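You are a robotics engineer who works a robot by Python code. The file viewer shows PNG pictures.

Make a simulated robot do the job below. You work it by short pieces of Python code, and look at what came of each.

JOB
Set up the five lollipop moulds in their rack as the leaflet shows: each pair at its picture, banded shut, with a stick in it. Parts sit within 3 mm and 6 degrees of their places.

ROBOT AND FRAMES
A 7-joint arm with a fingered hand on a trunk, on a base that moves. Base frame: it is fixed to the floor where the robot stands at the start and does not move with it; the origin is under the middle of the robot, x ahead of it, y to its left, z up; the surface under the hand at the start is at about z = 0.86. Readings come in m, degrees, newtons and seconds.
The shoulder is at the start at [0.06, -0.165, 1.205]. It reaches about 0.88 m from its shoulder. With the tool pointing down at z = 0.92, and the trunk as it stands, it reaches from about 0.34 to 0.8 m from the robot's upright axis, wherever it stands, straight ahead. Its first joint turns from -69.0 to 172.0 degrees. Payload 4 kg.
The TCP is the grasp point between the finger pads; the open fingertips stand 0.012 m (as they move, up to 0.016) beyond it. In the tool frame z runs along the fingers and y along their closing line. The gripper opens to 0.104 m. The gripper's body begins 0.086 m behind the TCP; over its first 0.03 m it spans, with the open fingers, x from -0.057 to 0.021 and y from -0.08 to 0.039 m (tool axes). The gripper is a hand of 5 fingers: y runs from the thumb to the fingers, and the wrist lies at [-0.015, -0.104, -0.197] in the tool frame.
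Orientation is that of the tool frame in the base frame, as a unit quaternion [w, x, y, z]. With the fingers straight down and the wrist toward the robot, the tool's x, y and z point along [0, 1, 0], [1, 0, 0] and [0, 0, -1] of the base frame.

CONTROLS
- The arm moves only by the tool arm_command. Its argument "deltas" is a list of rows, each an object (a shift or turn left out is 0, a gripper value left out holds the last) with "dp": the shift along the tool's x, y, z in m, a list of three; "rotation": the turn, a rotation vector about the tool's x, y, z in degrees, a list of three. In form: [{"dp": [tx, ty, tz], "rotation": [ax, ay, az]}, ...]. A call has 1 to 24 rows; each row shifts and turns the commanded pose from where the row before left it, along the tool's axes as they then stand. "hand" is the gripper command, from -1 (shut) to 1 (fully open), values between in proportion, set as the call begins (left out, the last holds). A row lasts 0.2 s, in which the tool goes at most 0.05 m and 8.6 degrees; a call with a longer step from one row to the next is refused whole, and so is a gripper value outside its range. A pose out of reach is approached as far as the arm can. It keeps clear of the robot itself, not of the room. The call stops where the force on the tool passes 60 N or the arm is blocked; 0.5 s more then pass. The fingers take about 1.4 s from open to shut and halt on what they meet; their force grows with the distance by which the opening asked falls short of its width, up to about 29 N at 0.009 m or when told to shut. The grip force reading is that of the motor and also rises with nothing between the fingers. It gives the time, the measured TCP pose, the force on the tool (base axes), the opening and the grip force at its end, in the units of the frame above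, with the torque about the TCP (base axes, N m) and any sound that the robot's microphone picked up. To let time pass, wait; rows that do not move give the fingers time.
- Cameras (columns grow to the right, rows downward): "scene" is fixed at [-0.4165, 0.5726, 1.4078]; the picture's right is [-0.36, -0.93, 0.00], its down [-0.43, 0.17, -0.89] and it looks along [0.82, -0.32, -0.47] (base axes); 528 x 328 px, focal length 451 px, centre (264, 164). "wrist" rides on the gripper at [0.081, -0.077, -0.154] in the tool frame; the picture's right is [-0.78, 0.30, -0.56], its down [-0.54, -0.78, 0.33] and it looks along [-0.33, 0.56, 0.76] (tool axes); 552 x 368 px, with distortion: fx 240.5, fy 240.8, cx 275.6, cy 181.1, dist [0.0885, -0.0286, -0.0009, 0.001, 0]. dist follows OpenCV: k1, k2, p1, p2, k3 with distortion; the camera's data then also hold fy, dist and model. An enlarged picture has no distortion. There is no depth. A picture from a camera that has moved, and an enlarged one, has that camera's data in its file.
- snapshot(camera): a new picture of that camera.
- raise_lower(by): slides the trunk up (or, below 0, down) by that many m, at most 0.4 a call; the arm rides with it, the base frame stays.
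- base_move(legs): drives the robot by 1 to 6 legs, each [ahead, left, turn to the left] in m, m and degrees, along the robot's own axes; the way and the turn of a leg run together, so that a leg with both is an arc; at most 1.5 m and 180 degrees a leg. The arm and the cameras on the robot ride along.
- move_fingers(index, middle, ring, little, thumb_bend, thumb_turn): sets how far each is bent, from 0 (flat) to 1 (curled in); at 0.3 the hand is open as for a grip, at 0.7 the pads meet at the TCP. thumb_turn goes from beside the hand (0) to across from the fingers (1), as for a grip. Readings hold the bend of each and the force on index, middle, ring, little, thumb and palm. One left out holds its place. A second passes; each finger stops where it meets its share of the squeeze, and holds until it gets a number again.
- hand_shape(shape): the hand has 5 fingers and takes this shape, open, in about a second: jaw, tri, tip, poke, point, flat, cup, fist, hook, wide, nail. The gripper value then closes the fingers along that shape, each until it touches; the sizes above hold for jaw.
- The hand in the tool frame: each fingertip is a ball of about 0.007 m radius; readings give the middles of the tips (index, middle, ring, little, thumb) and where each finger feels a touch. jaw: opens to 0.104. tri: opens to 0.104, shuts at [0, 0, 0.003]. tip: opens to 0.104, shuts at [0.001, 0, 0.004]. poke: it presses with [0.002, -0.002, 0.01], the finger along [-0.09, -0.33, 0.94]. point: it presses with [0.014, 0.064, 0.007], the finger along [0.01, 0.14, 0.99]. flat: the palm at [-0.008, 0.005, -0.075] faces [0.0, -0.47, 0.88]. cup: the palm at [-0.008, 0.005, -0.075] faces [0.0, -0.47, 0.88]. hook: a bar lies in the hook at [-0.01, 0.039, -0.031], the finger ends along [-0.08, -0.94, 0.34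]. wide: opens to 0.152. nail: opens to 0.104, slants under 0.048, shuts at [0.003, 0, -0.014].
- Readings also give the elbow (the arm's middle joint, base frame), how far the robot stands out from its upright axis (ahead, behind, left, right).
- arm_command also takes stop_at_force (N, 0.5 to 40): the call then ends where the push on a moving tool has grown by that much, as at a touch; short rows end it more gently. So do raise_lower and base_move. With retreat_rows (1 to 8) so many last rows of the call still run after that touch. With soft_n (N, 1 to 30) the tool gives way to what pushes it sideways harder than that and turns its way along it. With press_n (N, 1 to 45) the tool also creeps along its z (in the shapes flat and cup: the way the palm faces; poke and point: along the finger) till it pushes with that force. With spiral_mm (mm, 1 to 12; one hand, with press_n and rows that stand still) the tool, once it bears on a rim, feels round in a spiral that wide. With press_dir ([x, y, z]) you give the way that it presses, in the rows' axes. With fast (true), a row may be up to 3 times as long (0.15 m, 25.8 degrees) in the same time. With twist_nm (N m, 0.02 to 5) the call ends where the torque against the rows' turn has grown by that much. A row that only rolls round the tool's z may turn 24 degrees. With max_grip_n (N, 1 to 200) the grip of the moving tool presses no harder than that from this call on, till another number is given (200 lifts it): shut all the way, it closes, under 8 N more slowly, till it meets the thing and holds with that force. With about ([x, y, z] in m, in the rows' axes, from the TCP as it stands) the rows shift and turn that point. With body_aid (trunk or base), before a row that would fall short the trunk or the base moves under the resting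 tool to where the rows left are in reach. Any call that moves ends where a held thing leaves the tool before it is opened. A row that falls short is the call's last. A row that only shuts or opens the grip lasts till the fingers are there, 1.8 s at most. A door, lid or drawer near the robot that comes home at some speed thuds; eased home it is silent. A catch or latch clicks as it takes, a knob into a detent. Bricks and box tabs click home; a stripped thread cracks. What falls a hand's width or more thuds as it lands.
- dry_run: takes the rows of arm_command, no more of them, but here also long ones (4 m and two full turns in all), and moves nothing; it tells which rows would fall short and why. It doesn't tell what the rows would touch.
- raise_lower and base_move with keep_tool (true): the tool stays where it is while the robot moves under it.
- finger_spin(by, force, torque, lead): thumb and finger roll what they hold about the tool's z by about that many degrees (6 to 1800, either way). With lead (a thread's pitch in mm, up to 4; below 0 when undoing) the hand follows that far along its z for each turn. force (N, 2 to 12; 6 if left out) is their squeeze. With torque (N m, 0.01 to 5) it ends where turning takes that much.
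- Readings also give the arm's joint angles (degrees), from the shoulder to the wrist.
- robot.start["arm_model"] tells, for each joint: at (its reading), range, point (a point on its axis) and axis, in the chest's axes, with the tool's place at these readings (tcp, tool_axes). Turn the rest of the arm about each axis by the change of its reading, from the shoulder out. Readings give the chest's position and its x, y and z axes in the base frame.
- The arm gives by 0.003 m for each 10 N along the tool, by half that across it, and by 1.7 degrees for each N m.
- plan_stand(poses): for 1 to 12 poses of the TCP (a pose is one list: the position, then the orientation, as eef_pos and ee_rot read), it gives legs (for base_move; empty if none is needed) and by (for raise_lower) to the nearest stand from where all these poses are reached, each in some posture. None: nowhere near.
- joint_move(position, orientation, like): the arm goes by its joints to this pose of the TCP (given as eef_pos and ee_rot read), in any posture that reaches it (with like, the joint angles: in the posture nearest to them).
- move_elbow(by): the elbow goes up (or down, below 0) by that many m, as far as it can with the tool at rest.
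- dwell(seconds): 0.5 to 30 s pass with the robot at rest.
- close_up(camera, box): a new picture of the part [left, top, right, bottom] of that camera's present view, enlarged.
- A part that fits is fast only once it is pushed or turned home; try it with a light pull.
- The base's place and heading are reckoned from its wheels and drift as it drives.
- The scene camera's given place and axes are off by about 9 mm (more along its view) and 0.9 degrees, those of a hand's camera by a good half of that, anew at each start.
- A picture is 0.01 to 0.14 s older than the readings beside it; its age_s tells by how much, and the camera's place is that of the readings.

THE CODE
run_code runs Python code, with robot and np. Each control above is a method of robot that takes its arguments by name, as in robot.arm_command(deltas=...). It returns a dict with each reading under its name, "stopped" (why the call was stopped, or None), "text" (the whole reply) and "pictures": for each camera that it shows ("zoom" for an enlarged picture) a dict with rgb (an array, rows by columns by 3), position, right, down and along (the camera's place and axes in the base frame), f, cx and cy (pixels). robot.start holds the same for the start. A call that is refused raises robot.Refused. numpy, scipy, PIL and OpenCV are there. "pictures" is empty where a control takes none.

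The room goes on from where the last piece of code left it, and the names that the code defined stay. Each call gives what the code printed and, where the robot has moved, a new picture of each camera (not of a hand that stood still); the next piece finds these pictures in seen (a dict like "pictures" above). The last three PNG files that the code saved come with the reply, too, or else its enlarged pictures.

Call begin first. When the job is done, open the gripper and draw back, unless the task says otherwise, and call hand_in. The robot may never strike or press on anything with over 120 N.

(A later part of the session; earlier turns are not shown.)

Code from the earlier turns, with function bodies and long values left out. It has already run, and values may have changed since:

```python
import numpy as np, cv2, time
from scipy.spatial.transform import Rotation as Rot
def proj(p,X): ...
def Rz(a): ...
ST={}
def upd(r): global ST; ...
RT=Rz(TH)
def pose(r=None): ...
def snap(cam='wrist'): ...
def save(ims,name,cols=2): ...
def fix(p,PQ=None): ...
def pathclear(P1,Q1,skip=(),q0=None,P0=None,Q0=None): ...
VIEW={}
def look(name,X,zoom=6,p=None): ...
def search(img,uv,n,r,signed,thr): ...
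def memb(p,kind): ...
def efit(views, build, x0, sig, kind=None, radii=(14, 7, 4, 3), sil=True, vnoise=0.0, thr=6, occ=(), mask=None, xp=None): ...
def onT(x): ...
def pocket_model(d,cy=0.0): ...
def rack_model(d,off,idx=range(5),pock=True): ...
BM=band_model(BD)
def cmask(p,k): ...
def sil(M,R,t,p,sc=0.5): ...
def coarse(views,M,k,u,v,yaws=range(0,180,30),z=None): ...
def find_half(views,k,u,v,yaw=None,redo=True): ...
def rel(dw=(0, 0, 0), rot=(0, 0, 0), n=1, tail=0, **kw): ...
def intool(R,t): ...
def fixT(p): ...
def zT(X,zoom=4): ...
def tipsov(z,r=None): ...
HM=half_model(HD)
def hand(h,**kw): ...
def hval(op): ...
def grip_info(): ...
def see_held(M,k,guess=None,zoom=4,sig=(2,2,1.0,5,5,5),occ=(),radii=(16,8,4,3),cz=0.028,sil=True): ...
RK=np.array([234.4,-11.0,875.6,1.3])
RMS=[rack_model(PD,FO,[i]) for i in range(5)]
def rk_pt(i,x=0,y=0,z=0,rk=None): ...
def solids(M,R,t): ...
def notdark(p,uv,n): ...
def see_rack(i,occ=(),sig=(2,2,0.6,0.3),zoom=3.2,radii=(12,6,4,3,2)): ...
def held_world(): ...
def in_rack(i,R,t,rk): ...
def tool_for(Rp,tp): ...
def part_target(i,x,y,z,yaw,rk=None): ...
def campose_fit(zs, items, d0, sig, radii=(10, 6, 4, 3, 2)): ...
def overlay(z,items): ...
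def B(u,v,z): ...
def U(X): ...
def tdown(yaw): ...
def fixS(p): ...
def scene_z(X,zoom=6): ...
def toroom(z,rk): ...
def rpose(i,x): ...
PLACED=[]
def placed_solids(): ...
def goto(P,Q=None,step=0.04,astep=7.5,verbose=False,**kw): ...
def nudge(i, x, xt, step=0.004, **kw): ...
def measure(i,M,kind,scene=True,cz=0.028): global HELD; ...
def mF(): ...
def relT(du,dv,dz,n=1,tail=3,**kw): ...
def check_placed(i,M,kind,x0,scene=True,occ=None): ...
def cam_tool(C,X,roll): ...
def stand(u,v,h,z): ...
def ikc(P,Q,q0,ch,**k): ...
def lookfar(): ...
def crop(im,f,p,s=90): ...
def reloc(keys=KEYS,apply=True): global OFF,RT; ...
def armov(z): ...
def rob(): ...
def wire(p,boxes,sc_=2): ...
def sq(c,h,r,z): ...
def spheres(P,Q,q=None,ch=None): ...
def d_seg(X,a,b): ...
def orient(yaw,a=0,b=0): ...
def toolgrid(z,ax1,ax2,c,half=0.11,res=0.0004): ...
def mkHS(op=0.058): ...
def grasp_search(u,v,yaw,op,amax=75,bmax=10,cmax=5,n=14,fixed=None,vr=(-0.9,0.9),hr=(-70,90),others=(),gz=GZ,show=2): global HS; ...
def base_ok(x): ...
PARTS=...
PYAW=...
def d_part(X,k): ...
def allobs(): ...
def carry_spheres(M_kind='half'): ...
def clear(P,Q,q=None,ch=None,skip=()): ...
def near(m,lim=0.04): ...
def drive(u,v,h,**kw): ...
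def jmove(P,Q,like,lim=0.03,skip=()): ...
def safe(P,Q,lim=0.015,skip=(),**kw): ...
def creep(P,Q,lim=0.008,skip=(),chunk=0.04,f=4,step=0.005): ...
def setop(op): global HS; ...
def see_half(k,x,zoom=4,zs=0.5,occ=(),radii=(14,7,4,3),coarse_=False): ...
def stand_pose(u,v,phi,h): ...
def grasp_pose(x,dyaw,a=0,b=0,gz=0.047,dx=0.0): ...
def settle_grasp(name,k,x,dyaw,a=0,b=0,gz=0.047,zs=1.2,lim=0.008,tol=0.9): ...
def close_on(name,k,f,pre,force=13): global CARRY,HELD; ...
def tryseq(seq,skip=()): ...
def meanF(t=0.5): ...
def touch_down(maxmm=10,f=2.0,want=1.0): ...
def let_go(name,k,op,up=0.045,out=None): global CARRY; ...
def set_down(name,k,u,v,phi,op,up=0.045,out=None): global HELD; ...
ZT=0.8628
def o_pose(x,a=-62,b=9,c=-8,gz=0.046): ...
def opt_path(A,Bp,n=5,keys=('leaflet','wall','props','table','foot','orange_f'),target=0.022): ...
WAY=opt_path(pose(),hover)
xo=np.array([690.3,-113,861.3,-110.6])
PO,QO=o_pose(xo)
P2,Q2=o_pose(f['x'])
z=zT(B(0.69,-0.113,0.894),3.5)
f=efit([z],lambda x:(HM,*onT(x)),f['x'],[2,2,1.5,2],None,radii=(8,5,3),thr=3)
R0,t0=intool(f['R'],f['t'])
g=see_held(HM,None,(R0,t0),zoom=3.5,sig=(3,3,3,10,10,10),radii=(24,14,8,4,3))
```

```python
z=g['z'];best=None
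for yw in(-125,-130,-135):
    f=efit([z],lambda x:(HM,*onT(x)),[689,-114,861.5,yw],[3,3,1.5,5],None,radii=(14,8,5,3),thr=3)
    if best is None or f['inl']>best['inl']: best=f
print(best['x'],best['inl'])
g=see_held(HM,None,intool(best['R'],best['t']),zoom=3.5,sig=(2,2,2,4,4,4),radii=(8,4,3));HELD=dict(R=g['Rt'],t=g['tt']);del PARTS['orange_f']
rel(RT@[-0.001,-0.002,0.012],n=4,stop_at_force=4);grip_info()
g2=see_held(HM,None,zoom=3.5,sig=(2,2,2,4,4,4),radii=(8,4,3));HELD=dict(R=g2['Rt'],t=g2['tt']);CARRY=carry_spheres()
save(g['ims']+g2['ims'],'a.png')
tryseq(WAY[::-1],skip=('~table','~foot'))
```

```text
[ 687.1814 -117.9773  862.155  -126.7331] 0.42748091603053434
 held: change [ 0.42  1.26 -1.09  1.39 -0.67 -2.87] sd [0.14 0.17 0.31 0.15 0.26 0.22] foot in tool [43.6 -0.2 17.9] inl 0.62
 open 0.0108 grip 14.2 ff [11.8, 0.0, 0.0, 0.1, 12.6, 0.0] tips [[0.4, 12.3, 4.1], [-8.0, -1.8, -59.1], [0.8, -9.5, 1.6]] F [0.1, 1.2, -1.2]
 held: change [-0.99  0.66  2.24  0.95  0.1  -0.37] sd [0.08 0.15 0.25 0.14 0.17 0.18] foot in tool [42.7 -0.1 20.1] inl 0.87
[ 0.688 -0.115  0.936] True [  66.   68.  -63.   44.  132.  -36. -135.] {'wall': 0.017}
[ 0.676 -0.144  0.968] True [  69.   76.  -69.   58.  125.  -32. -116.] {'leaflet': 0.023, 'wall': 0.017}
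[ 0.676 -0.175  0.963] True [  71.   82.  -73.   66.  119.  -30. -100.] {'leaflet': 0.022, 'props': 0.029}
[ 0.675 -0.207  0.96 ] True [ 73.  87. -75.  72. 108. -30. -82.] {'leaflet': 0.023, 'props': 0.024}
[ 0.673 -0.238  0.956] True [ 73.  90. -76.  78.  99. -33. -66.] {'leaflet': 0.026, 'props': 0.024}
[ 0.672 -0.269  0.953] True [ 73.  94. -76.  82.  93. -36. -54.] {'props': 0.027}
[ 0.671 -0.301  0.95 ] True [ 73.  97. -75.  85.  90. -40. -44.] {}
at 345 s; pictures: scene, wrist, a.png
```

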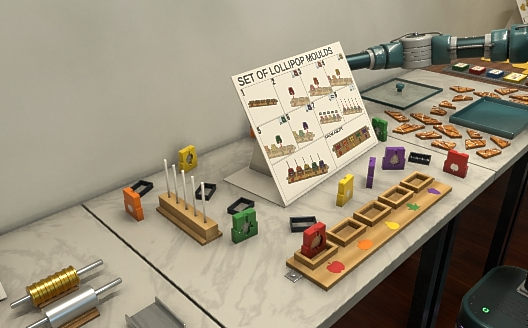

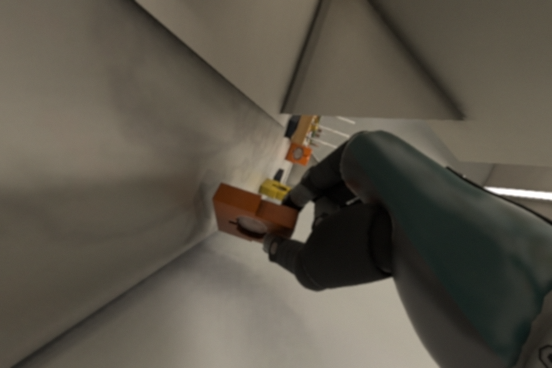

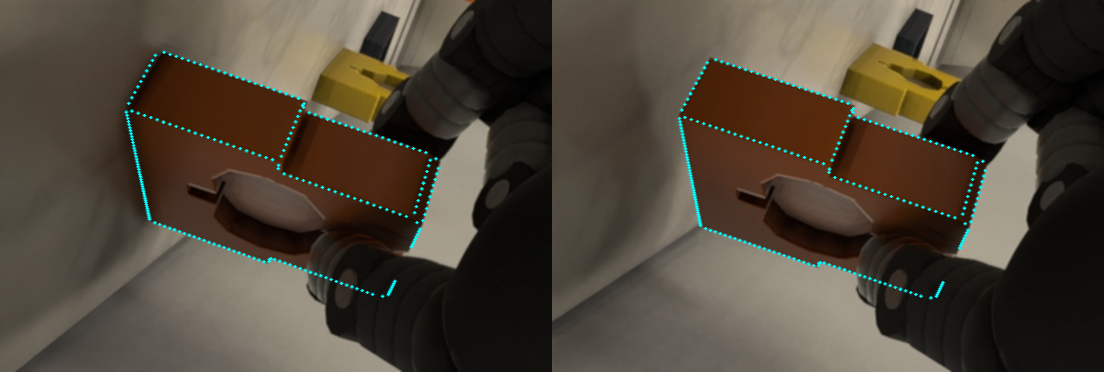

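```python
for P,Q in WAY[::-1]: creep(P,Q,lim=0.009,chunk=0.04,skip=('~table','~foot'))
safe(B(0.65,-0.37,0.98),orient(110,-33),lim=0.02,step=0.02)
safe(B(0.6,-0.43,1.04),orient(100,-25),lim=0.02,step=0.02)
r=upd(robot.raise_lower(by=0.15));print(U(r['eef_pos']),U(r['chest position']),r['joint angles']);grip_info()
g2=see_held(HM,None,zoom=3.5,sig=(2,2,2,4,4,4),radii=(8,4,3));HELD=dict(R=g2['Rt'],t=g2['tt']);save(g2['ims'],'a.png')
```

```text
crept to [ 0.6893 -0.1141  0.9367] q [65.7, 68.3, -62.9, 44.7, 131.2, -35.5, -133.8] {'wall': 0.016}
 crept to [ 0.6767 -0.1431  0.9672] q [67.8, 77.0, -66.9, 59.1, 124.2, -31.6, -114.5] {'leaflet': 0.023}
 crept to [ 0.6754 -0.1762  0.9638] q [68.4, 82.4, -69.7, 66.6, 117.2, -30.1, -98.8] {'leaflet': 0.023, 'props': 0.029}
 crept to [ 0.6737 -0.2064  0.9575] q [68.8, 86.7, -71.3, 72.9, 107.2, -30.1, -81.2] {'leaflet': 0.027, 'props': 0.023}
 crept to [ 0.6744 -0.238   0.9585] q [68.7, 90.7, -70.9, 78.1, 98.4, -33.0, -65.7] {'props': 0.029}
 crept to [ 0.6721 -0.2683  0.9521] q [67.4, 94.3, -70.7, 82.9, 92.2, -35.3, -52.1] {}
 crept to [ 0.6698 -0.3006  0.9499] q [68.3, 97.6, -70.9, 86.0, 90.1, -40.1, -43.7] {}
[ 0.5989 -0.4304  1.1891] [ 0.0178 -0.7578  1.2807] [69.2, 120.8, -62.8, 111.4, 93.4, -51.4, -24.1]
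 open 0.01 grip 13.8 ff [11.5, 0.1, 0.0, 0.0, 12.4, 0.0] tips [[1.5, 11.5, 4.7], [-8.0, -1.8, -59.1], [0.9, -11.0, 2.8]] F [-0.2, -0.4, -1.3]
 held: change [-0.31 -0.38  0.35 -1.37 -2.71 -1.36] sd [0.1  0.16 0.27 0.13 0.18 0.17] foot in tool [41.3 -1.  22.5] inl 0.87
at 365 s; pictures: scene, wrist, a.png
```

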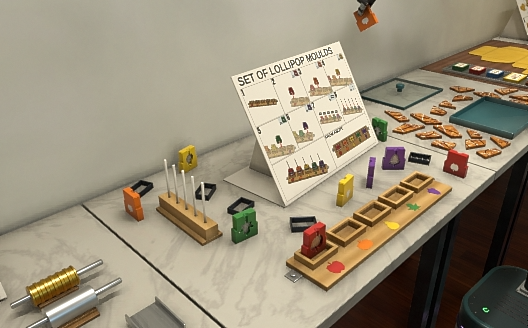

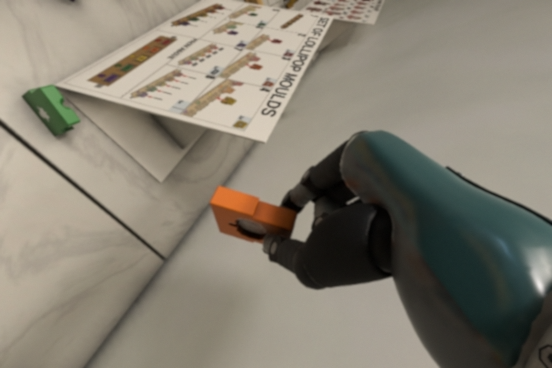

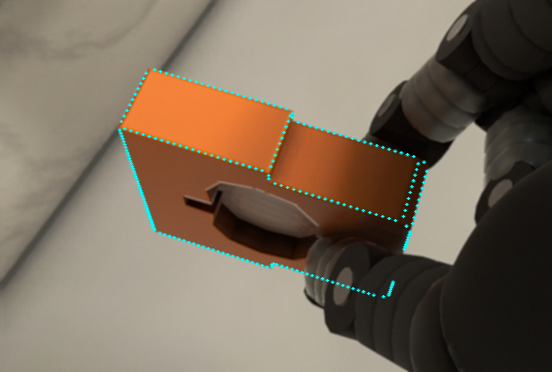

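```python
drive(-0.12,rob()[1],rob()[2]);drive(-0.3,rob()[1],rob()[2]);print(U(ST['eef_pos']))
safe(B(0.05,-0.33,1.17),orient(130,-15),astep=4,step=0.025,verbose=True)
drive(rob()[0],rob()[1],0);print(U(ST['eef_pos']))
drive(-0.33,0.25,rob()[2]);print(U(ST['eef_pos']));grip_info()
g2=see_held(HM,None,zoom=3.5,sig=(2,2,2,4,6,4),radii=(16,8,4,3));HELD=dict(R=g2['Rt'],t=g2['tt']);save(g2['ims'],'a.png')
```

```text
base at [-0.112 -0.759 87.787]
base at [-0.307 -0.756 87.687]
[ 0.282  -0.4316  1.1898]
at [ 0.0509 -0.3297  1.1708] err mm [0.9 0.3 0.8] deg 0.21 F [-0.5, 0.0, -1.1] q [65.2, 95.2, -50.5, 121.4, 96.3, -62.1, -18.9]
base at [-0.302 -0.756  0.887]
[ 0.1423 -1.0867  1.1686]
base at [-0.335  0.251  1.487]
[ 0.1179 -0.0784  1.1689]
 open 0.0109 grip 14.1 ff [11.9, 0.0, 0.0, 0.0, 13.4, 0.1] tips [[1.3, 11.0, 3.3], [-8.0, -1.8, -59.1], [0.1, -11.3, 2.6]] F [0.4, -0.3, -1.1]
 held: change [-0.3   0.06 -0.23  0.96 -1.39  0.08] sd [0.09 0.16 0.27 0.13 0.18 0.17] foot in tool [40.5 -1.3 23.2] inl 0.84
at 381 s; pictures: scene, wrist, a.png
```

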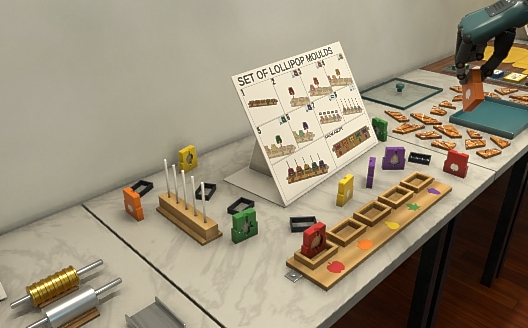

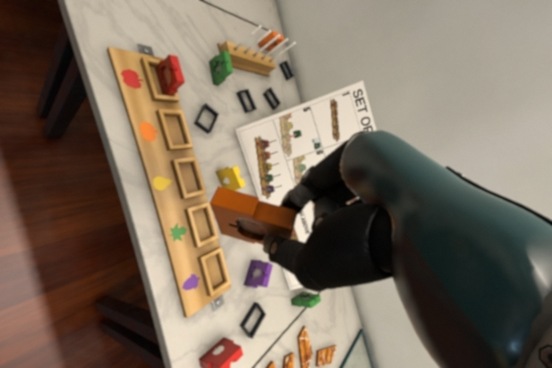

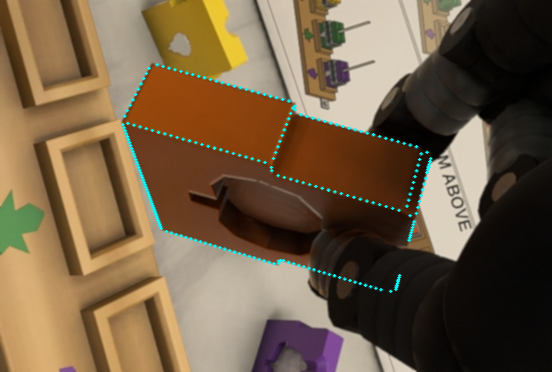

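```python
reloc();print(rob());CARRY=carry_spheres()
for phi in(160,170,180):
    print(phi);tryseq([stand_pose(0.2,0.2,phi,0.2),stand_pose(0.205,0.31,phi,0.1),stand_pose(0.205,0.31,phi,0.003)],skip=('~table',))
```

```text
reloc n=5 shift [-10.5  16.    0. ] turn 1.43
reloc n=5 shift [-0.  0.  0.] turn -0.00
[-0.3181  0.2474  0.0536]
160
[0.202 0.199 1.109] True [ 59.  46. -69. 135.  15. -71.  -3.] {}
[0.207 0.309 1.009] True [ 50.  26. -79. 119.  -5. -73.   2.] {}
[0.207 0.309 0.912] True [ 42.  25. -84. 109. -18. -62.   9.] {}
170
[0.202 0.2   1.109] True [ 57.  52. -65. 135.  24. -57. -12.] {}
[0.207 0.31  1.009] True [ 47.  30. -74. 121.   1. -60.  -8.] {}
[0.207 0.31  0.912] True [ 37.  29. -77. 110. -13. -49.  -2.] {}
180
[0.202 0.2   1.109] True [ 56.  57. -64. 132.  36. -44. -25.] {}
[0.207 0.31  1.009] True [ 45.  34. -70. 120.  11. -48. -20.] {}
[0.207 0.31  0.912] True [ 34.  32. -71. 110.  -1. -36. -18.] {}
at 381 s; pictures: 727_zoom.png, 728_zoom.png, 729_zoom.png
```

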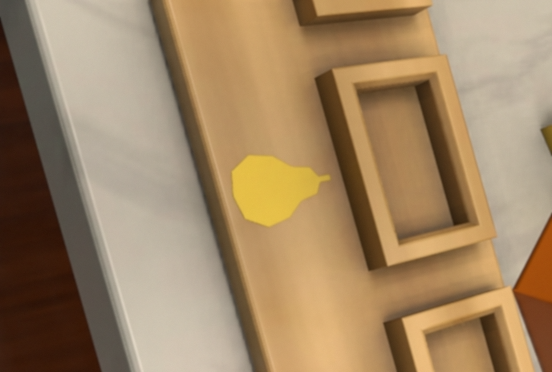

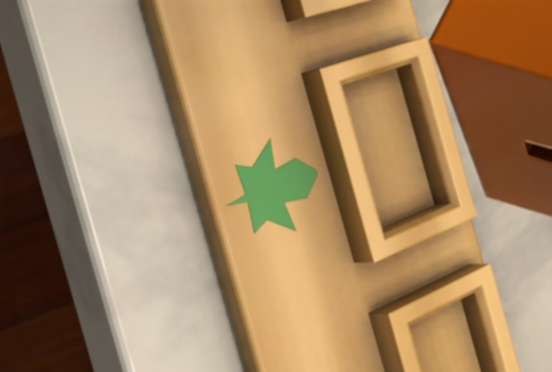

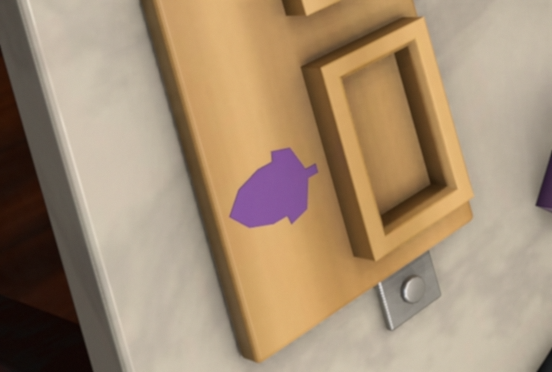

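```python
for P,Q in [stand_pose(0.21,0.2,155,0.18),stand_pose(0.21,0.31,155,0.08),stand_pose(0.21,0.31,155,0.015)]: safe(P,Q,step=0.025,astep=4,skip=('~table',))
g=see_held(HM,None,zoom=3.5,sig=(2,2,2,4,6,4),radii=(16,8,4,3));HELD=dict(R=g['Rt'],t=g['tt']);assert g['inl']>0.7
goto(*stand_pose(0.21,0.31,155,0.004))
g=see_held(HM,None,zoom=3.5,sig=(2,2,2,4,6,4),radii=(8,4,3));HELD=dict(R=g['Rt'],t=g['tt'])
F=touch_down(9)
zs=scene_z(B(0.21,0.31,0.895));save([zs,overlay(zs,[(HM,*held_world())])],'b.png')
```

```text
held: change [ 1.   -1.07  0.56 -1.06  1.92 -0.21] sd [0.09 0.16 0.27 0.14 0.19 0.17] foot in tool [42.2 -2.1 22.4] inl 0.86
 held: change [-0.01  0.07  0.09 -0.    0.31  0.06] sd [0.1  0.17 0.29 0.13 0.2  0.18] foot in tool [42.4 -1.9 22.3] inl 0.85
STOPPED stopped in row 8: the force on the tool changed by as much as was asked; the commanded pose now lies on the row's line, as far along as the tool got
 touch: F0 [-0.19 -0.15 -0.83] F [-0.51 -0.23  2.74] foot z 861.3 tilt [ 0.6 -0. ]
at 393 s; pictures: scene, wrist, b.png
```

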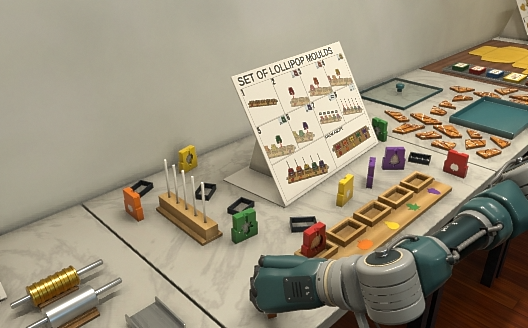

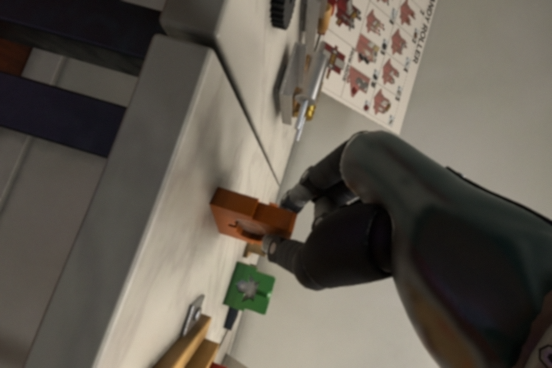

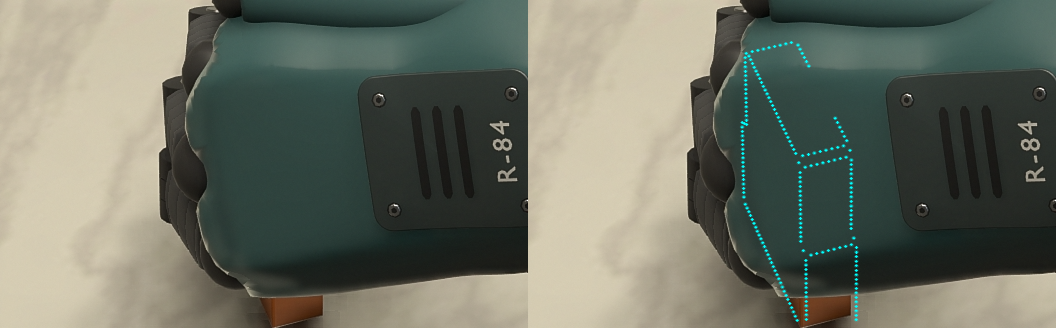

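```python
f=let_go('orange_s','orange',0.036,out=RT@[-0.005,0.002,0.045])
P0,Q0=pose();safe(np.r_[P0[:2],1.05],Q0)
safe(B(0.2,0.2,1.1),tdown(60),verbose=True)
```

```text
seen [210.5 309.5 861.7 155.1] inl 1.00
at [0.201  0.2007 1.0988] err mm [ 1.   0.7 -1.2] deg 0.58 F [0.0, 0.9, 0.1] q [54.7, 36.0, -40.4, 109.8, 71.7, -85.1, -4.2]
at 401 s; pictures: scene, wrist, a.png
```

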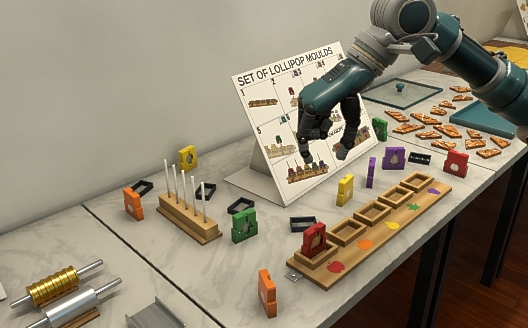

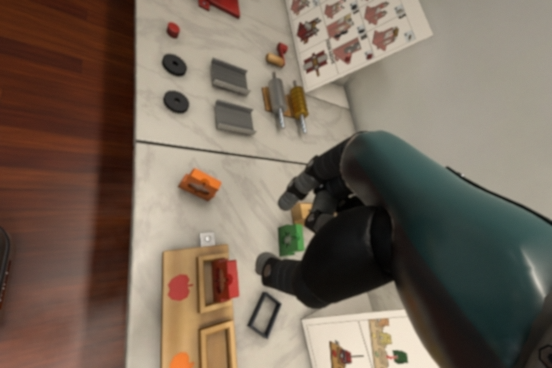

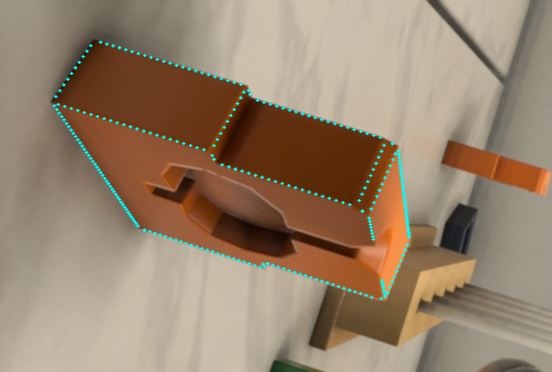

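```python
safe(B(0.12,0.05,1.12),tdown(60))
drive(-0.22,0.08,0)
safe(B(0.25,-0.1,1.1),tdown(75));reloc();print(rob())
def pick(name,k,dyaw,a=0,op=0.066,via=None,force=13,zoom_first=True):
    x=np.array([PARTS[name][0]*1000,PARTS[name][1]*1000,0,PYAW[name]]);setop(op)
    P,Q=grasp_pose(x,dyaw,a)
    safe(P+[0,0,0.085],Q,skip=(name,))
    safe(P+[0,0,0.035],Q,step=0.02,lim=0.008)
    f=see_half(k,x,zs=1.0,coarse_=True)
    if f['inl']<0.7: save(f['ims'],'a.png');raise RuntimeError('poor fit')
    PARTS[name]=(f['x'][0]/1000,f['x'][1]/1000);PYAW[name]=f['x'][3]
    f=settle_grasp(name,k,f['x'],dyaw,a,lim=0.005)
    g=close_on(name,k,f,0.053,force)
    return lift_check(k)
def lift_check(k,h=0.02):
    global HELD,CARRY
    rel([0,0,h],n=4);g=see_held(HM,k);HELD=dict(R=g['Rt'],t=g['tt']);CARRY=carry_spheres();grip_info()
    if g['inl']<0.6: save(g['ims'],'b.png');raise RuntimeError('poor fit')
    P,Q=pose();safe(np.r_[P[:2],1.0],Q,lim=0.004,step=0.02);return g
safe(B(0.22,-0.25,1.03),tdown(20))
g=pick('red_s','red',180)
```

```text
base at [-0.219  0.074 -0.246]
reloc n=5 shift [ 0.  -2.3  0. ] turn 0.03
[-0.2185  0.0757 -0.2715]
 seen [ 209.9 -322.7  862.4  180.4] inl 0.97
 crept to [ 0.2096 -0.323   0.9138] q [8.0, 93.6, -42.9, 112.9, 44.5, -26.3, 50.9] {}
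 seen [ 209.3 -323.3  862.8  180.3] inl 0.97
 err tool mm [-0.4 -0.3  1. ]
 open 0.0418 grip 13.0 ff [11.6, 0.0, 0.0, 0.0, 11.6, 0.1] tips [[0.6, 26.5, 4.6], [-8.8, -4.4, -52.1], [-0.2, -28.7, 2.8]] F [0.1, -0.2, -0.4]
 touch [[0.0009, 0.0231, 0.0041], None, None, None, [-0.0001, -0.0229, 0.0038]]
 held: change [ 0.44  0.13 -0.82  0.23 -0.18  0.1 ] sd [0.21 0.28 0.35 0.29 0.14 0.17] foot in tool [-0.  -0.3 50.2] inl 0.80
 held: change [-0.18 -0.03  0.14 -0.22 -0.02 -0.52] sd [0.21 0.27 0.35 0.28 0.14 0.17] foot in tool [-0.2 -0.1 50.3] inl 0.80
 open 0.0411 grip 13.1 ff [11.6, 0.0, 0.0, 0.0, 11.6, 0.0] tips [[0.6, 26.5, 4.6], [-8.6, -3.3, -58.5], [0.3, -28.2, 2.4]] F [-1.0, -0.6, -1.1]
at 418 s; pictures: scene, wrist, a.png
```

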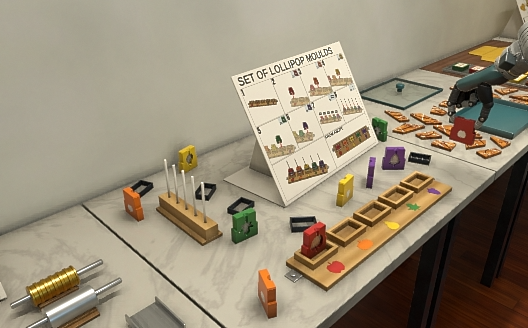

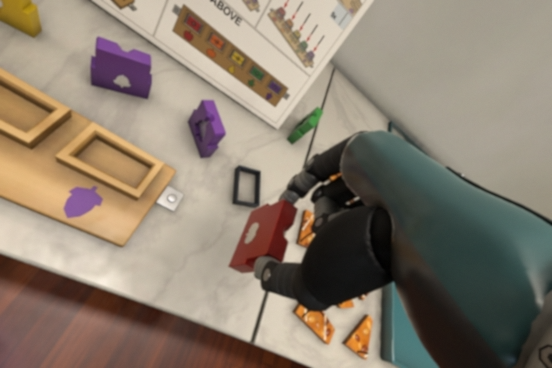

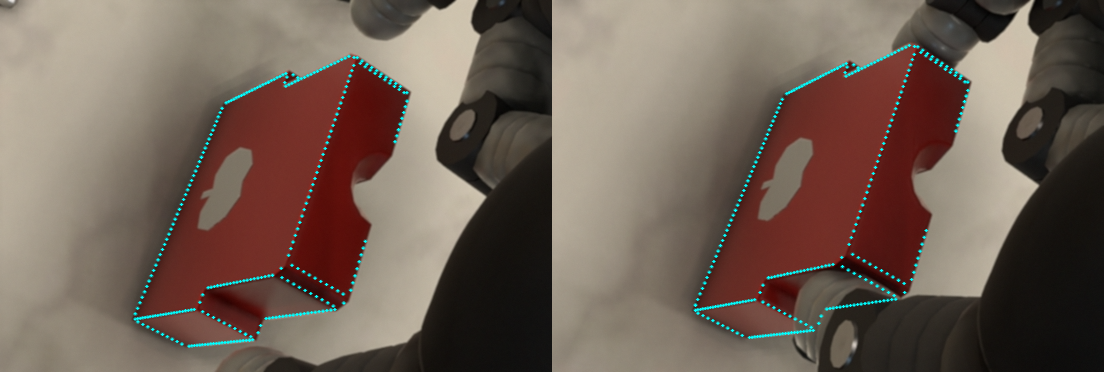

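```python
def bgmask(sol):
    def m(p,uv,n):
        H,W=p['rgb'].shape[:2];im=np.zeros((H,W),np.uint8)
        for s in sol: cv2.fillConvexPoly(im,cv2.convexHull(np.clip(proj(p,s),-3000,3000).astype(np.int32)),1)
        im=cv2.dilate(im,np.ones((7,7),np.uint8));q=(uv+4*n).round().astype(int)
        return im[np.clip(q[:,1],0,H-1),np.clip(q[:,0],0,W-1)]==0
    return m
def see_held(M,k,guess=None,zoom=4,sig=(2,2,1.0,5,5,5),occ=(),radii=(16,8,4,3),cz=0.028,sil=True,mask=None):
    R0,t0=guess or (HELD['R'],HELD['t']);P,Q=pose()
    z=zT(P+Q@(t0+R0@[0,0,cz]),zoom)
    def b(x):
        dR=Rot.from_rotvec(np.radians(x[3:6])).as_matrix();return M,Q@dR@R0,P+Q@(dR@t0+x[:3]/1000)
    f=efit([z],b,np.zeros(6),sig,k,radii=radii,occ=occ,sil=sil,mask=mask);f['z']=z
    R,t=intool(f['R'],f['t']);f['Rt'],f['tt']=R,t
    print(' held: change',f['x'].round(1),'foot in tool',(t*1000).round(1),'inl %.2f'%f['inl']);return f
def measure(i,M,kind,scene=True,cz=0.028):
    global HELD
    ro=solids(RMS[i],*onT(RK));same=[s for M_,j,x,k in PLACED if j==i and k==kind for s in solids(M_,*rpose(j,x))]
    mk=bgmask(same) if same else None
    g=see_held(M,kind,cz=cz,occ=ro+placed_solids(),mask=mk,sig=(0.5,0.5,0.4,1,3,1.5),radii=(8,4,3));HELD=dict(R=g['Rt'],t=g['tt'])
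    k=see_rack(i,solids(M,*held_world())+placed_solids())
    pos,yaw,tilt=in_rack(i,*held_world(),k['rk']);x=np.r_[pos,yaw,tilt];ims=g['ims']+k['ims']
    if scene:
        zs=scene_z(rk_pt(i,0,0,pos[2]+22))
        f=efit([toroom(g['z'],k['rk']),zs],lambda x:(M,*rpose(i,x)),x,[1,1,1,1.5,1.5,1.5],kind,radii=(4,3,2),vnoise=0.0002,occ=ro+placed_solids(),mask=mk)
        print(' wrist only',x.round(2),'both',f['x'].round(2),'inl %.2f'%f['inl']);x=f['x'];ims=f['ims']+k['ims']
    else: print(' wrist only',x.round(2))
    return x,ims
safe(B(0.22,-0.1,1.01),tdown(60))
safe(*tool_for(*part_target(0,-13,0,75,-90)),lim=0.01)
g=see_held(HM,'red');HELD=dict(R=g['Rt'],t=g['tt'])
safe(*tool_for(*part_target(0,-13,0,21,-90)),step=0.008,skip=('~mould0','mould0','~rack'),lim=0.004,stop_at_force=3)
x,ims=measure(0,HM,'red');save(ims,'a.png')
```

```text
held: change [-0.3  0.4  0.7  0.1  0.  -0.2] foot in tool [-0.5  0.2 51. ] inl 0.69
 held: change [0.4 0.  0.  0.3 0.6 1.3] foot in tool [ 0.5 -0.1 51. ] inl 0.65
 rack off [ 0.92  1.62 -0.01 -0.01] inl 0.83 med 0.46
 wrist only [-13.16  -0.97  20.22 -91.15   0.4    0.38] both [-13.48  -1.38  21.3  -91.05   0.16  -0.09] inl 0.64
at 425 s; pictures: scene, wrist, a.png
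```

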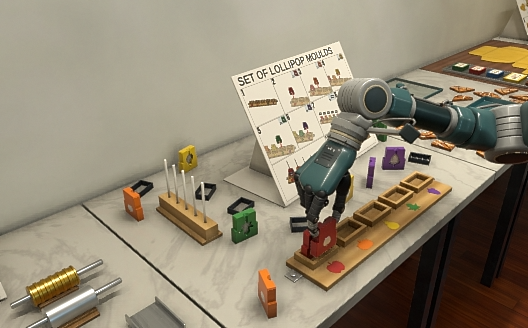

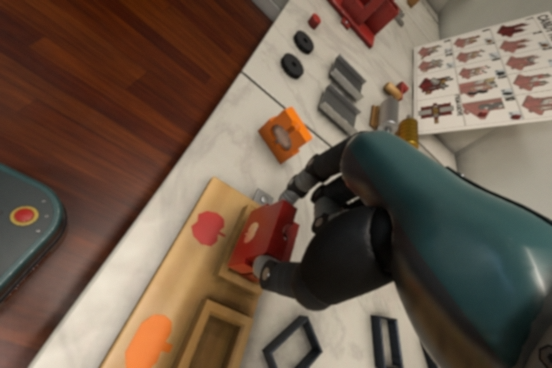

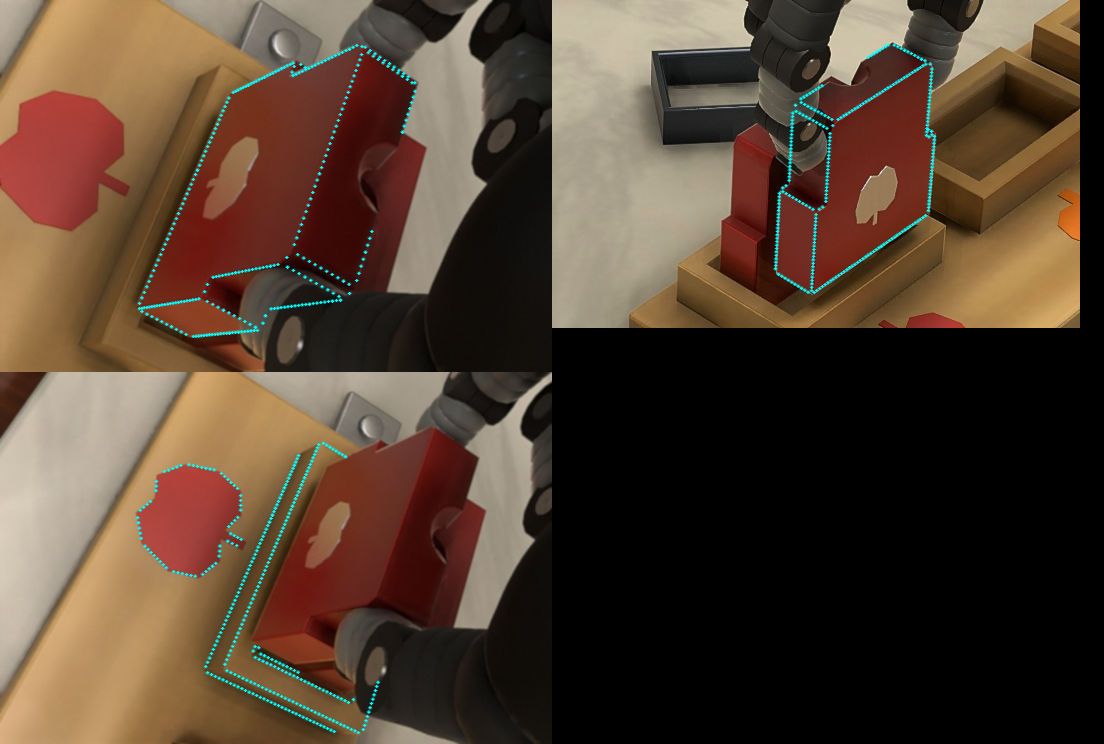

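```python
nudge(0,x,[-7.6,0,17,-90,0,0],step=0.0015,stop_at_force=3)
x,ims=measure(0,HM,'red');print(meanF())
if abs(x[0]+7.4)>0.7 or abs(x[1])>0.8:
    nudge(0,x,[-7.4,0,16.5,-90,0,0],step=0.0015,stop_at_force=3);x,ims=measure(0,HM,'red')
nudge(0,x,[-7.2,0,7,-90,0,0],step=0.0012,stop_at_force=3);print(meanF())
x,ims=measure(0,HM,'red');save(ims,'a.png')
```

```text
held: change [-0.3 -0.1 -0.1 -0.1 -0.3 -1. ] foot in tool [-0.1 -0.1 50.9] inl 0.71
 rack off [ 0.91  1.42 -0.15 -0.02] inl 0.88 med 0.43
 wrist only [ -7.2    0.24  15.2  -89.56   0.16   0.18] both [ -7.59  -0.29  16.36 -89.46  -0.03  -0.21] inl 0.63
[ 0.2788 -0.137  -0.96  ]
[-0.2526 -0.4799 -1.01  ]
 held: change [-0.  -0.   0.   0.2  0.1  0.4] foot in tool [-0.1 -0.3 50.9] inl 0.67
 rack off [0.3  1.39 0.58 0.09] inl 0.79 med 0.46
 wrist only [ -6.78   0.99   5.84 -90.06   0.17   0.53] both [ -6.95   0.7    6.82 -89.92  -0.04   0.08] inl 0.48
at 430 s; pictures: scene, wrist, a.png
```

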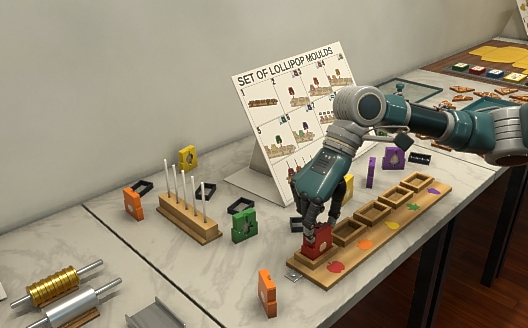

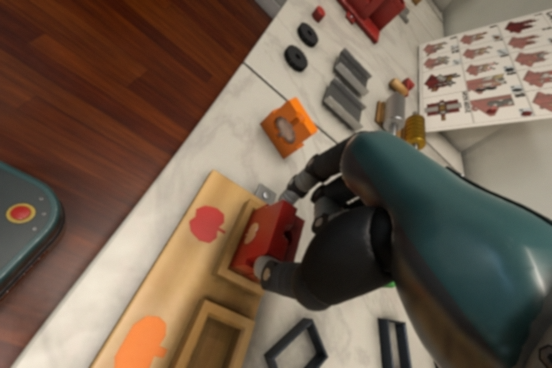

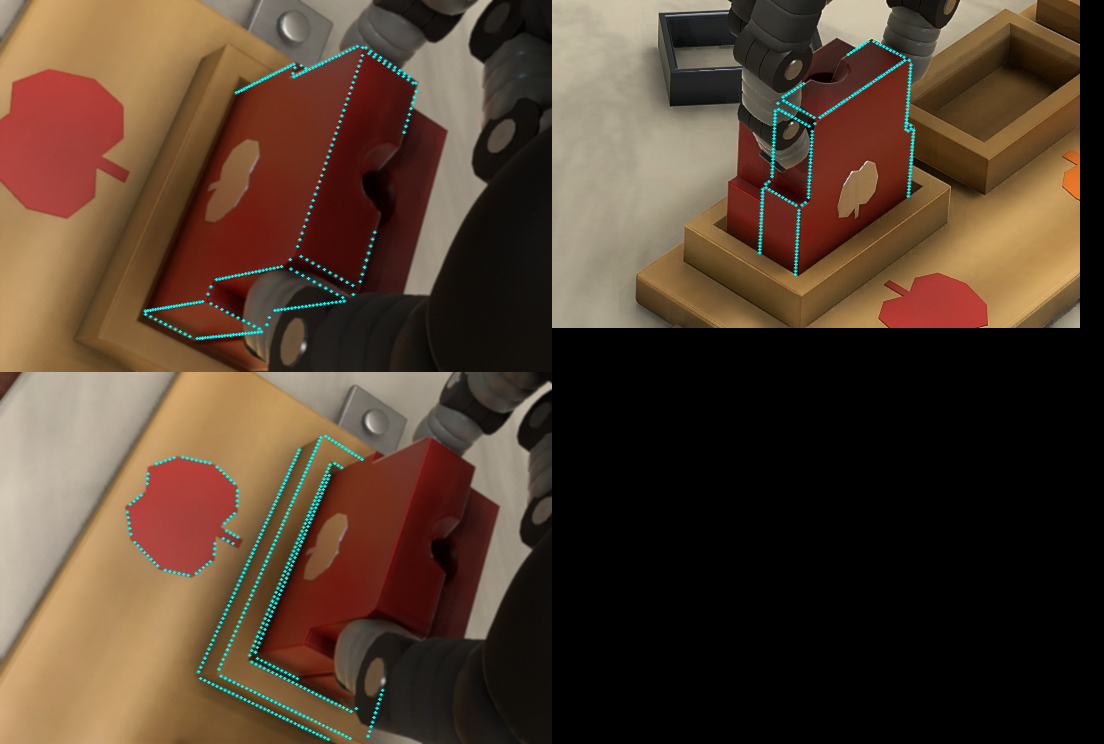

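```python
nudge(0,x,[-7.0,-0.1,3,-90,0,0],step=0.0015,stop_at_force=3)
F=touch_down(6)
def release_in(i,k,x0):
    global CARRY
    hand(hval(0.056));setop(0.064);CARRY=None
    rel([0,0,0.035],n=5)
    PLACED.append((HM,i,np.array(x0,float),k))
release_in(0,'red',[-7,0,0,-90,0,0])
def pair_model(d):
    # d: x,y of the front half; x,y of the rear half (mm)
    E=[];S=[]
    for (x,y),yaw in((d[:2],-90),(d[2:4],90)):
        R=Rz(yaw);t=np.array([x,y,0])/1000;E.append(HM['E']@R.T+t);S+=[s@R.T+t for s in HM['S']]
    return dict(E=np.concatenate(E),S=S)
def check_pair(i,kind):
    ro=solids(RMS[i],*onT(RK));oth=[s for M_,j,x,k in PLACED if j!=i for s in solids(M_,*rpose(j,x))]
    k=see_rack(i,placed_solids())
    vs=[toroom(zT(rk_pt(i,0,0,35),4),k['rk']),scene_z(rk_pt(i,0,0,30))]
    f=efit(vs,lambda x:(pair_model(x[:4]),*rpose(i,[0,0,x[4],x[5],0,0])),[-7,0,7,0,0,0],[1,1,1,1,1,1],kind,radii=(6,4,3,2),vnoise=0.0002,occ=ro+oth)
    print(' pair: front x,y / rear x,y / z / yaw',f['x'].round(2),'inl %.2f'%f['inl']);save(f['ims']+[v['rgb'] for v in vs],'a.png');return f
f=check_pair(0,'red')
```

```text
STOPPED stopped in row 5: the force on the tool changed by as much as was asked; the commanded pose now lies on the row's line, as far along as the tool got
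 touch: F0 [-0.07 -0.33 -1.36] F [0.02 0.18 2.02] foot z 874.8 tilt [0.2 0.4]
 rack off [-0.32  0.77  1.06 -0.11] inl 0.80 med 0.52
 pair: front x,y / rear x,y / z / yaw [-6.69 -0.55  7.13 -0.42  0.07  0.16] inl 0.83
at 439 s; pictures: scene, wrist, a.png
```

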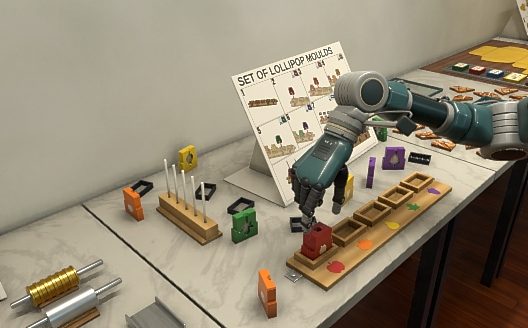

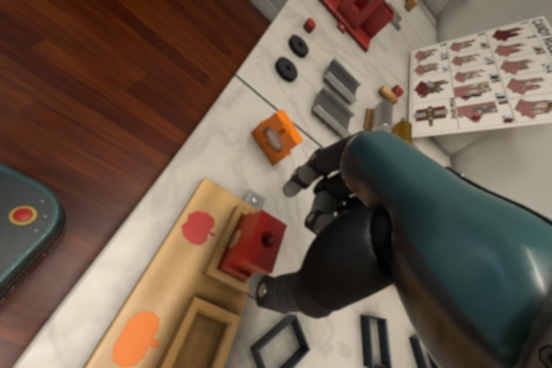

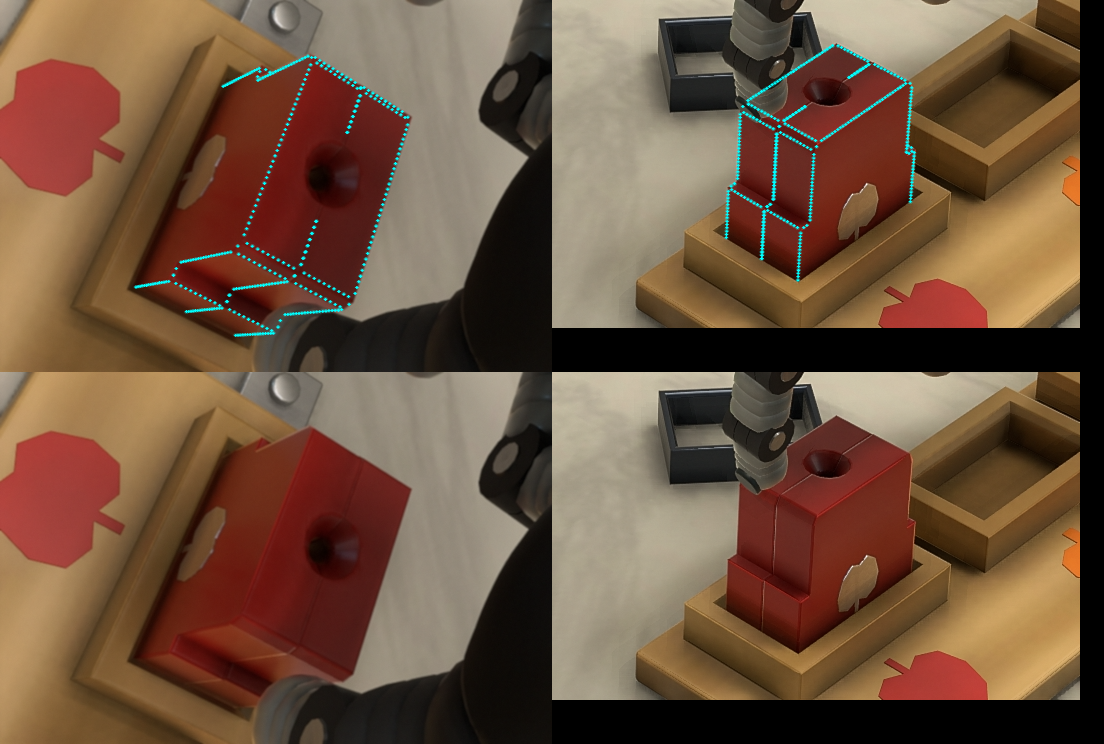

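```python
PLACED[-1]=(HM,0,np.array([-6.7,-0.5,0,-90,0,0]),'red')
P0,Q0=pose();safe(np.r_[P0[:2],1.06],Q0)
safe(B(0.2,-0.1,1.12),tdown(75))
drive(-0.17,0.3,rob()[2])
safe(B(0.27,-0.05,1.1),tdown(70));reloc();print(rob())
TG={'ol':B(0.59,0.345,0.895),'gl':B(0.385,0.22,0.895),'yf':B(0.695,0.135,0.895),'b2':B(0.452,0.16,0.87),'b3':B(0.56,0.175,0.87),'b4':B(0.675,0.28,0.87)}
fulls=[]
for (u,v,z,yaw) in [(0.45,0.16,1.13,15),(0.52,0.2,1.17,-15),(0.42,0.3,1.12,0)]:
    try: safe(B(u,v,z),tdown(yaw),lim=0.02)
    except RuntimeError as e: print(e);continue
    p=fix(snap());fulls.append(p)
    for k,X in TG.items(): look(k,X,5,p)
save(fulls,'a.png',3)
save([cv2.resize(v['rgb'],None,fx=0.5,fy=0.5) for j in range(len(fulls)) for v in [VIEW[k][j] for k in TG]],'b.png',6)
```

```text
base at [-0.169  0.302 -0.572]
reloc n=4 shift [ 0.9 -0.7  0. ] turn -0.22
[-0.1705  0.3022 -0.3542]
at 452 s; pictures: scene, wrist, a.png, b.png
```

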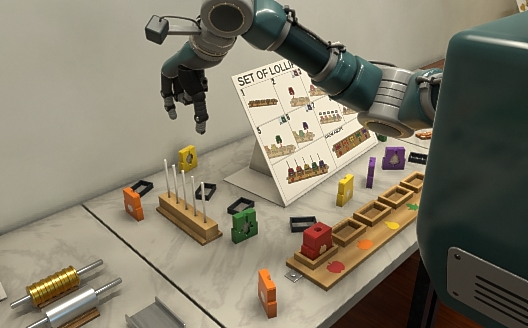

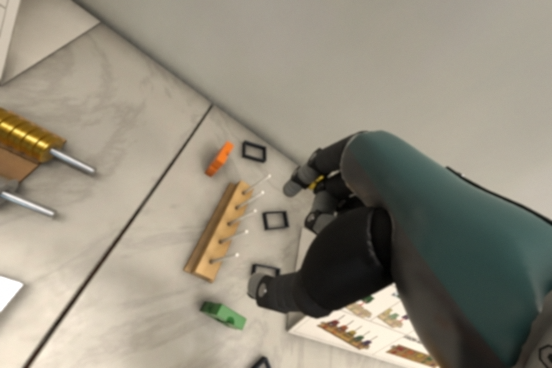

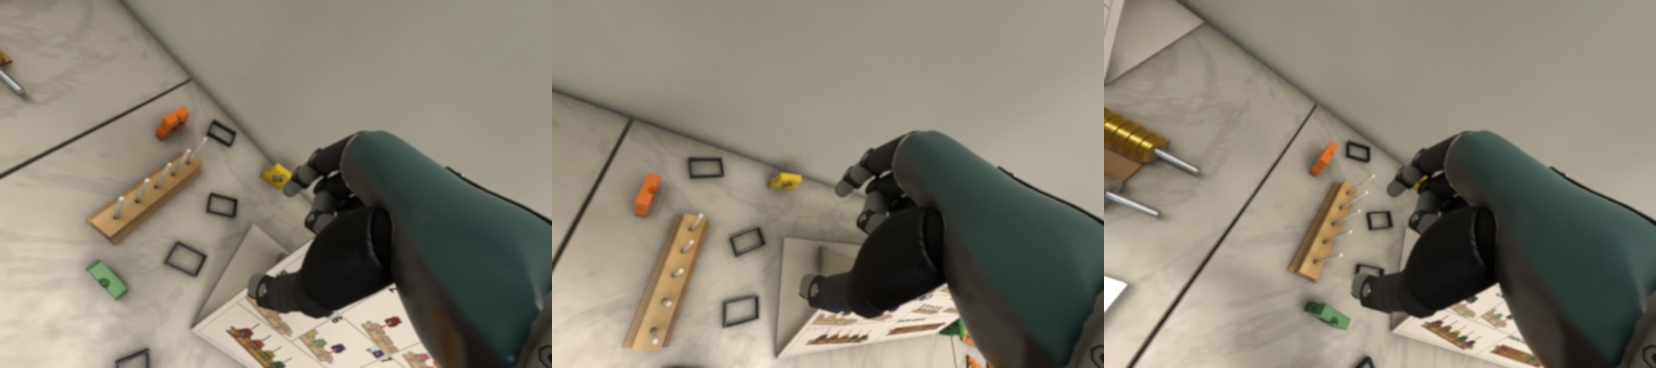

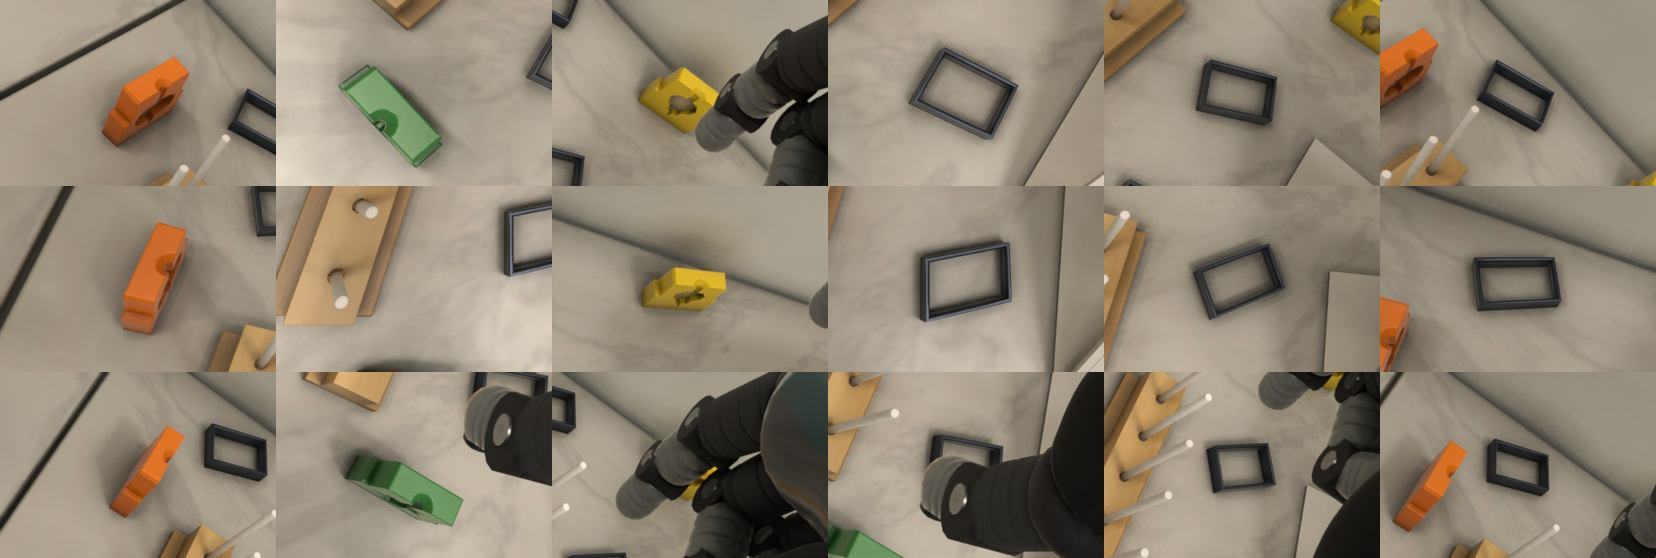

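```python
print(U(ST['elbow']),ST['joint angles'])
r=upd(robot.move_elbow(by=0.12));print(U(ST['elbow']),ST['joint angles'])
fol=find_half(VIEW['ol'],'orange',590,345);fgl=find_half([VIEW['gl'][0],VIEW['gl'][2]],'green',385,220);fyf=find_half(VIEW['yf'][:2],'yellow',695,135)
def find_band(views,u,v,yaw=None):
    x,iou=coarse(views,BM,'dark',u,v,range(0,180,30) if yaw is None else [yaw])
    f=efit(views,lambda x:(BM,*onT(x)),[x[0],x[1],ZT*1000,x[2]],[3,3,0.7,4],'dark',vnoise=0.0005 if len(views)>1 else 0,radii=(10,6,4,3))
    print('band',f['x'].round(1),'iou %.2f inl %.2f'%(iou,f['inl']));return f
fb2=find_band(VIEW['b2'][:2],452,160);fb3=find_band(VIEW['b3'][:2],560,175);fb4=find_band(VIEW['b4'],675,280)
save([fol['ims'][1],fgl['ims'][1],fyf['ims'][1],fb2['ims'][0],fb3['ims'][1],fb4['ims'][1]],'a.png',3)
save([cv2.resize(p['rgb'][100:368,50:330],None,fx=2.5,fy=2.5,interpolation=cv2.INTER_CUBIC) for p in (fulls[0],fulls[2])],'b.png')
```

```text
[0.1913 0.0454 1.1453] [63.2, 18.7, -48.6, 102.3, 32.1, -104.5, 52.1]
[ 0.1956 -0.0084  1.2627] [85.1, 29.2, -78.2, 102.3, 52.3, -87.5, 69.7]
orange half [594.25 337.86 863.52 179.97] iou 0.80 inl 0.98 med 0.29
green half [372.93 219.24 862.85  84.24] iou 0.87 inl 0.87 med 0.37
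yellow half [685.52 136.56 863.36 104.01] iou 0.91 inl 0.89 med 0.24
band [455.1 161.1 863.  -75.4] iou 0.53 inl 0.69
band [559.6 177.3 863.3 122.8] iou 0.71 inl 0.98
band [673.3 279.4 862.6 113.2] iou 0.55 inl 0.87
at 453 s; pictures: scene, wrist, a.png, b.png
```

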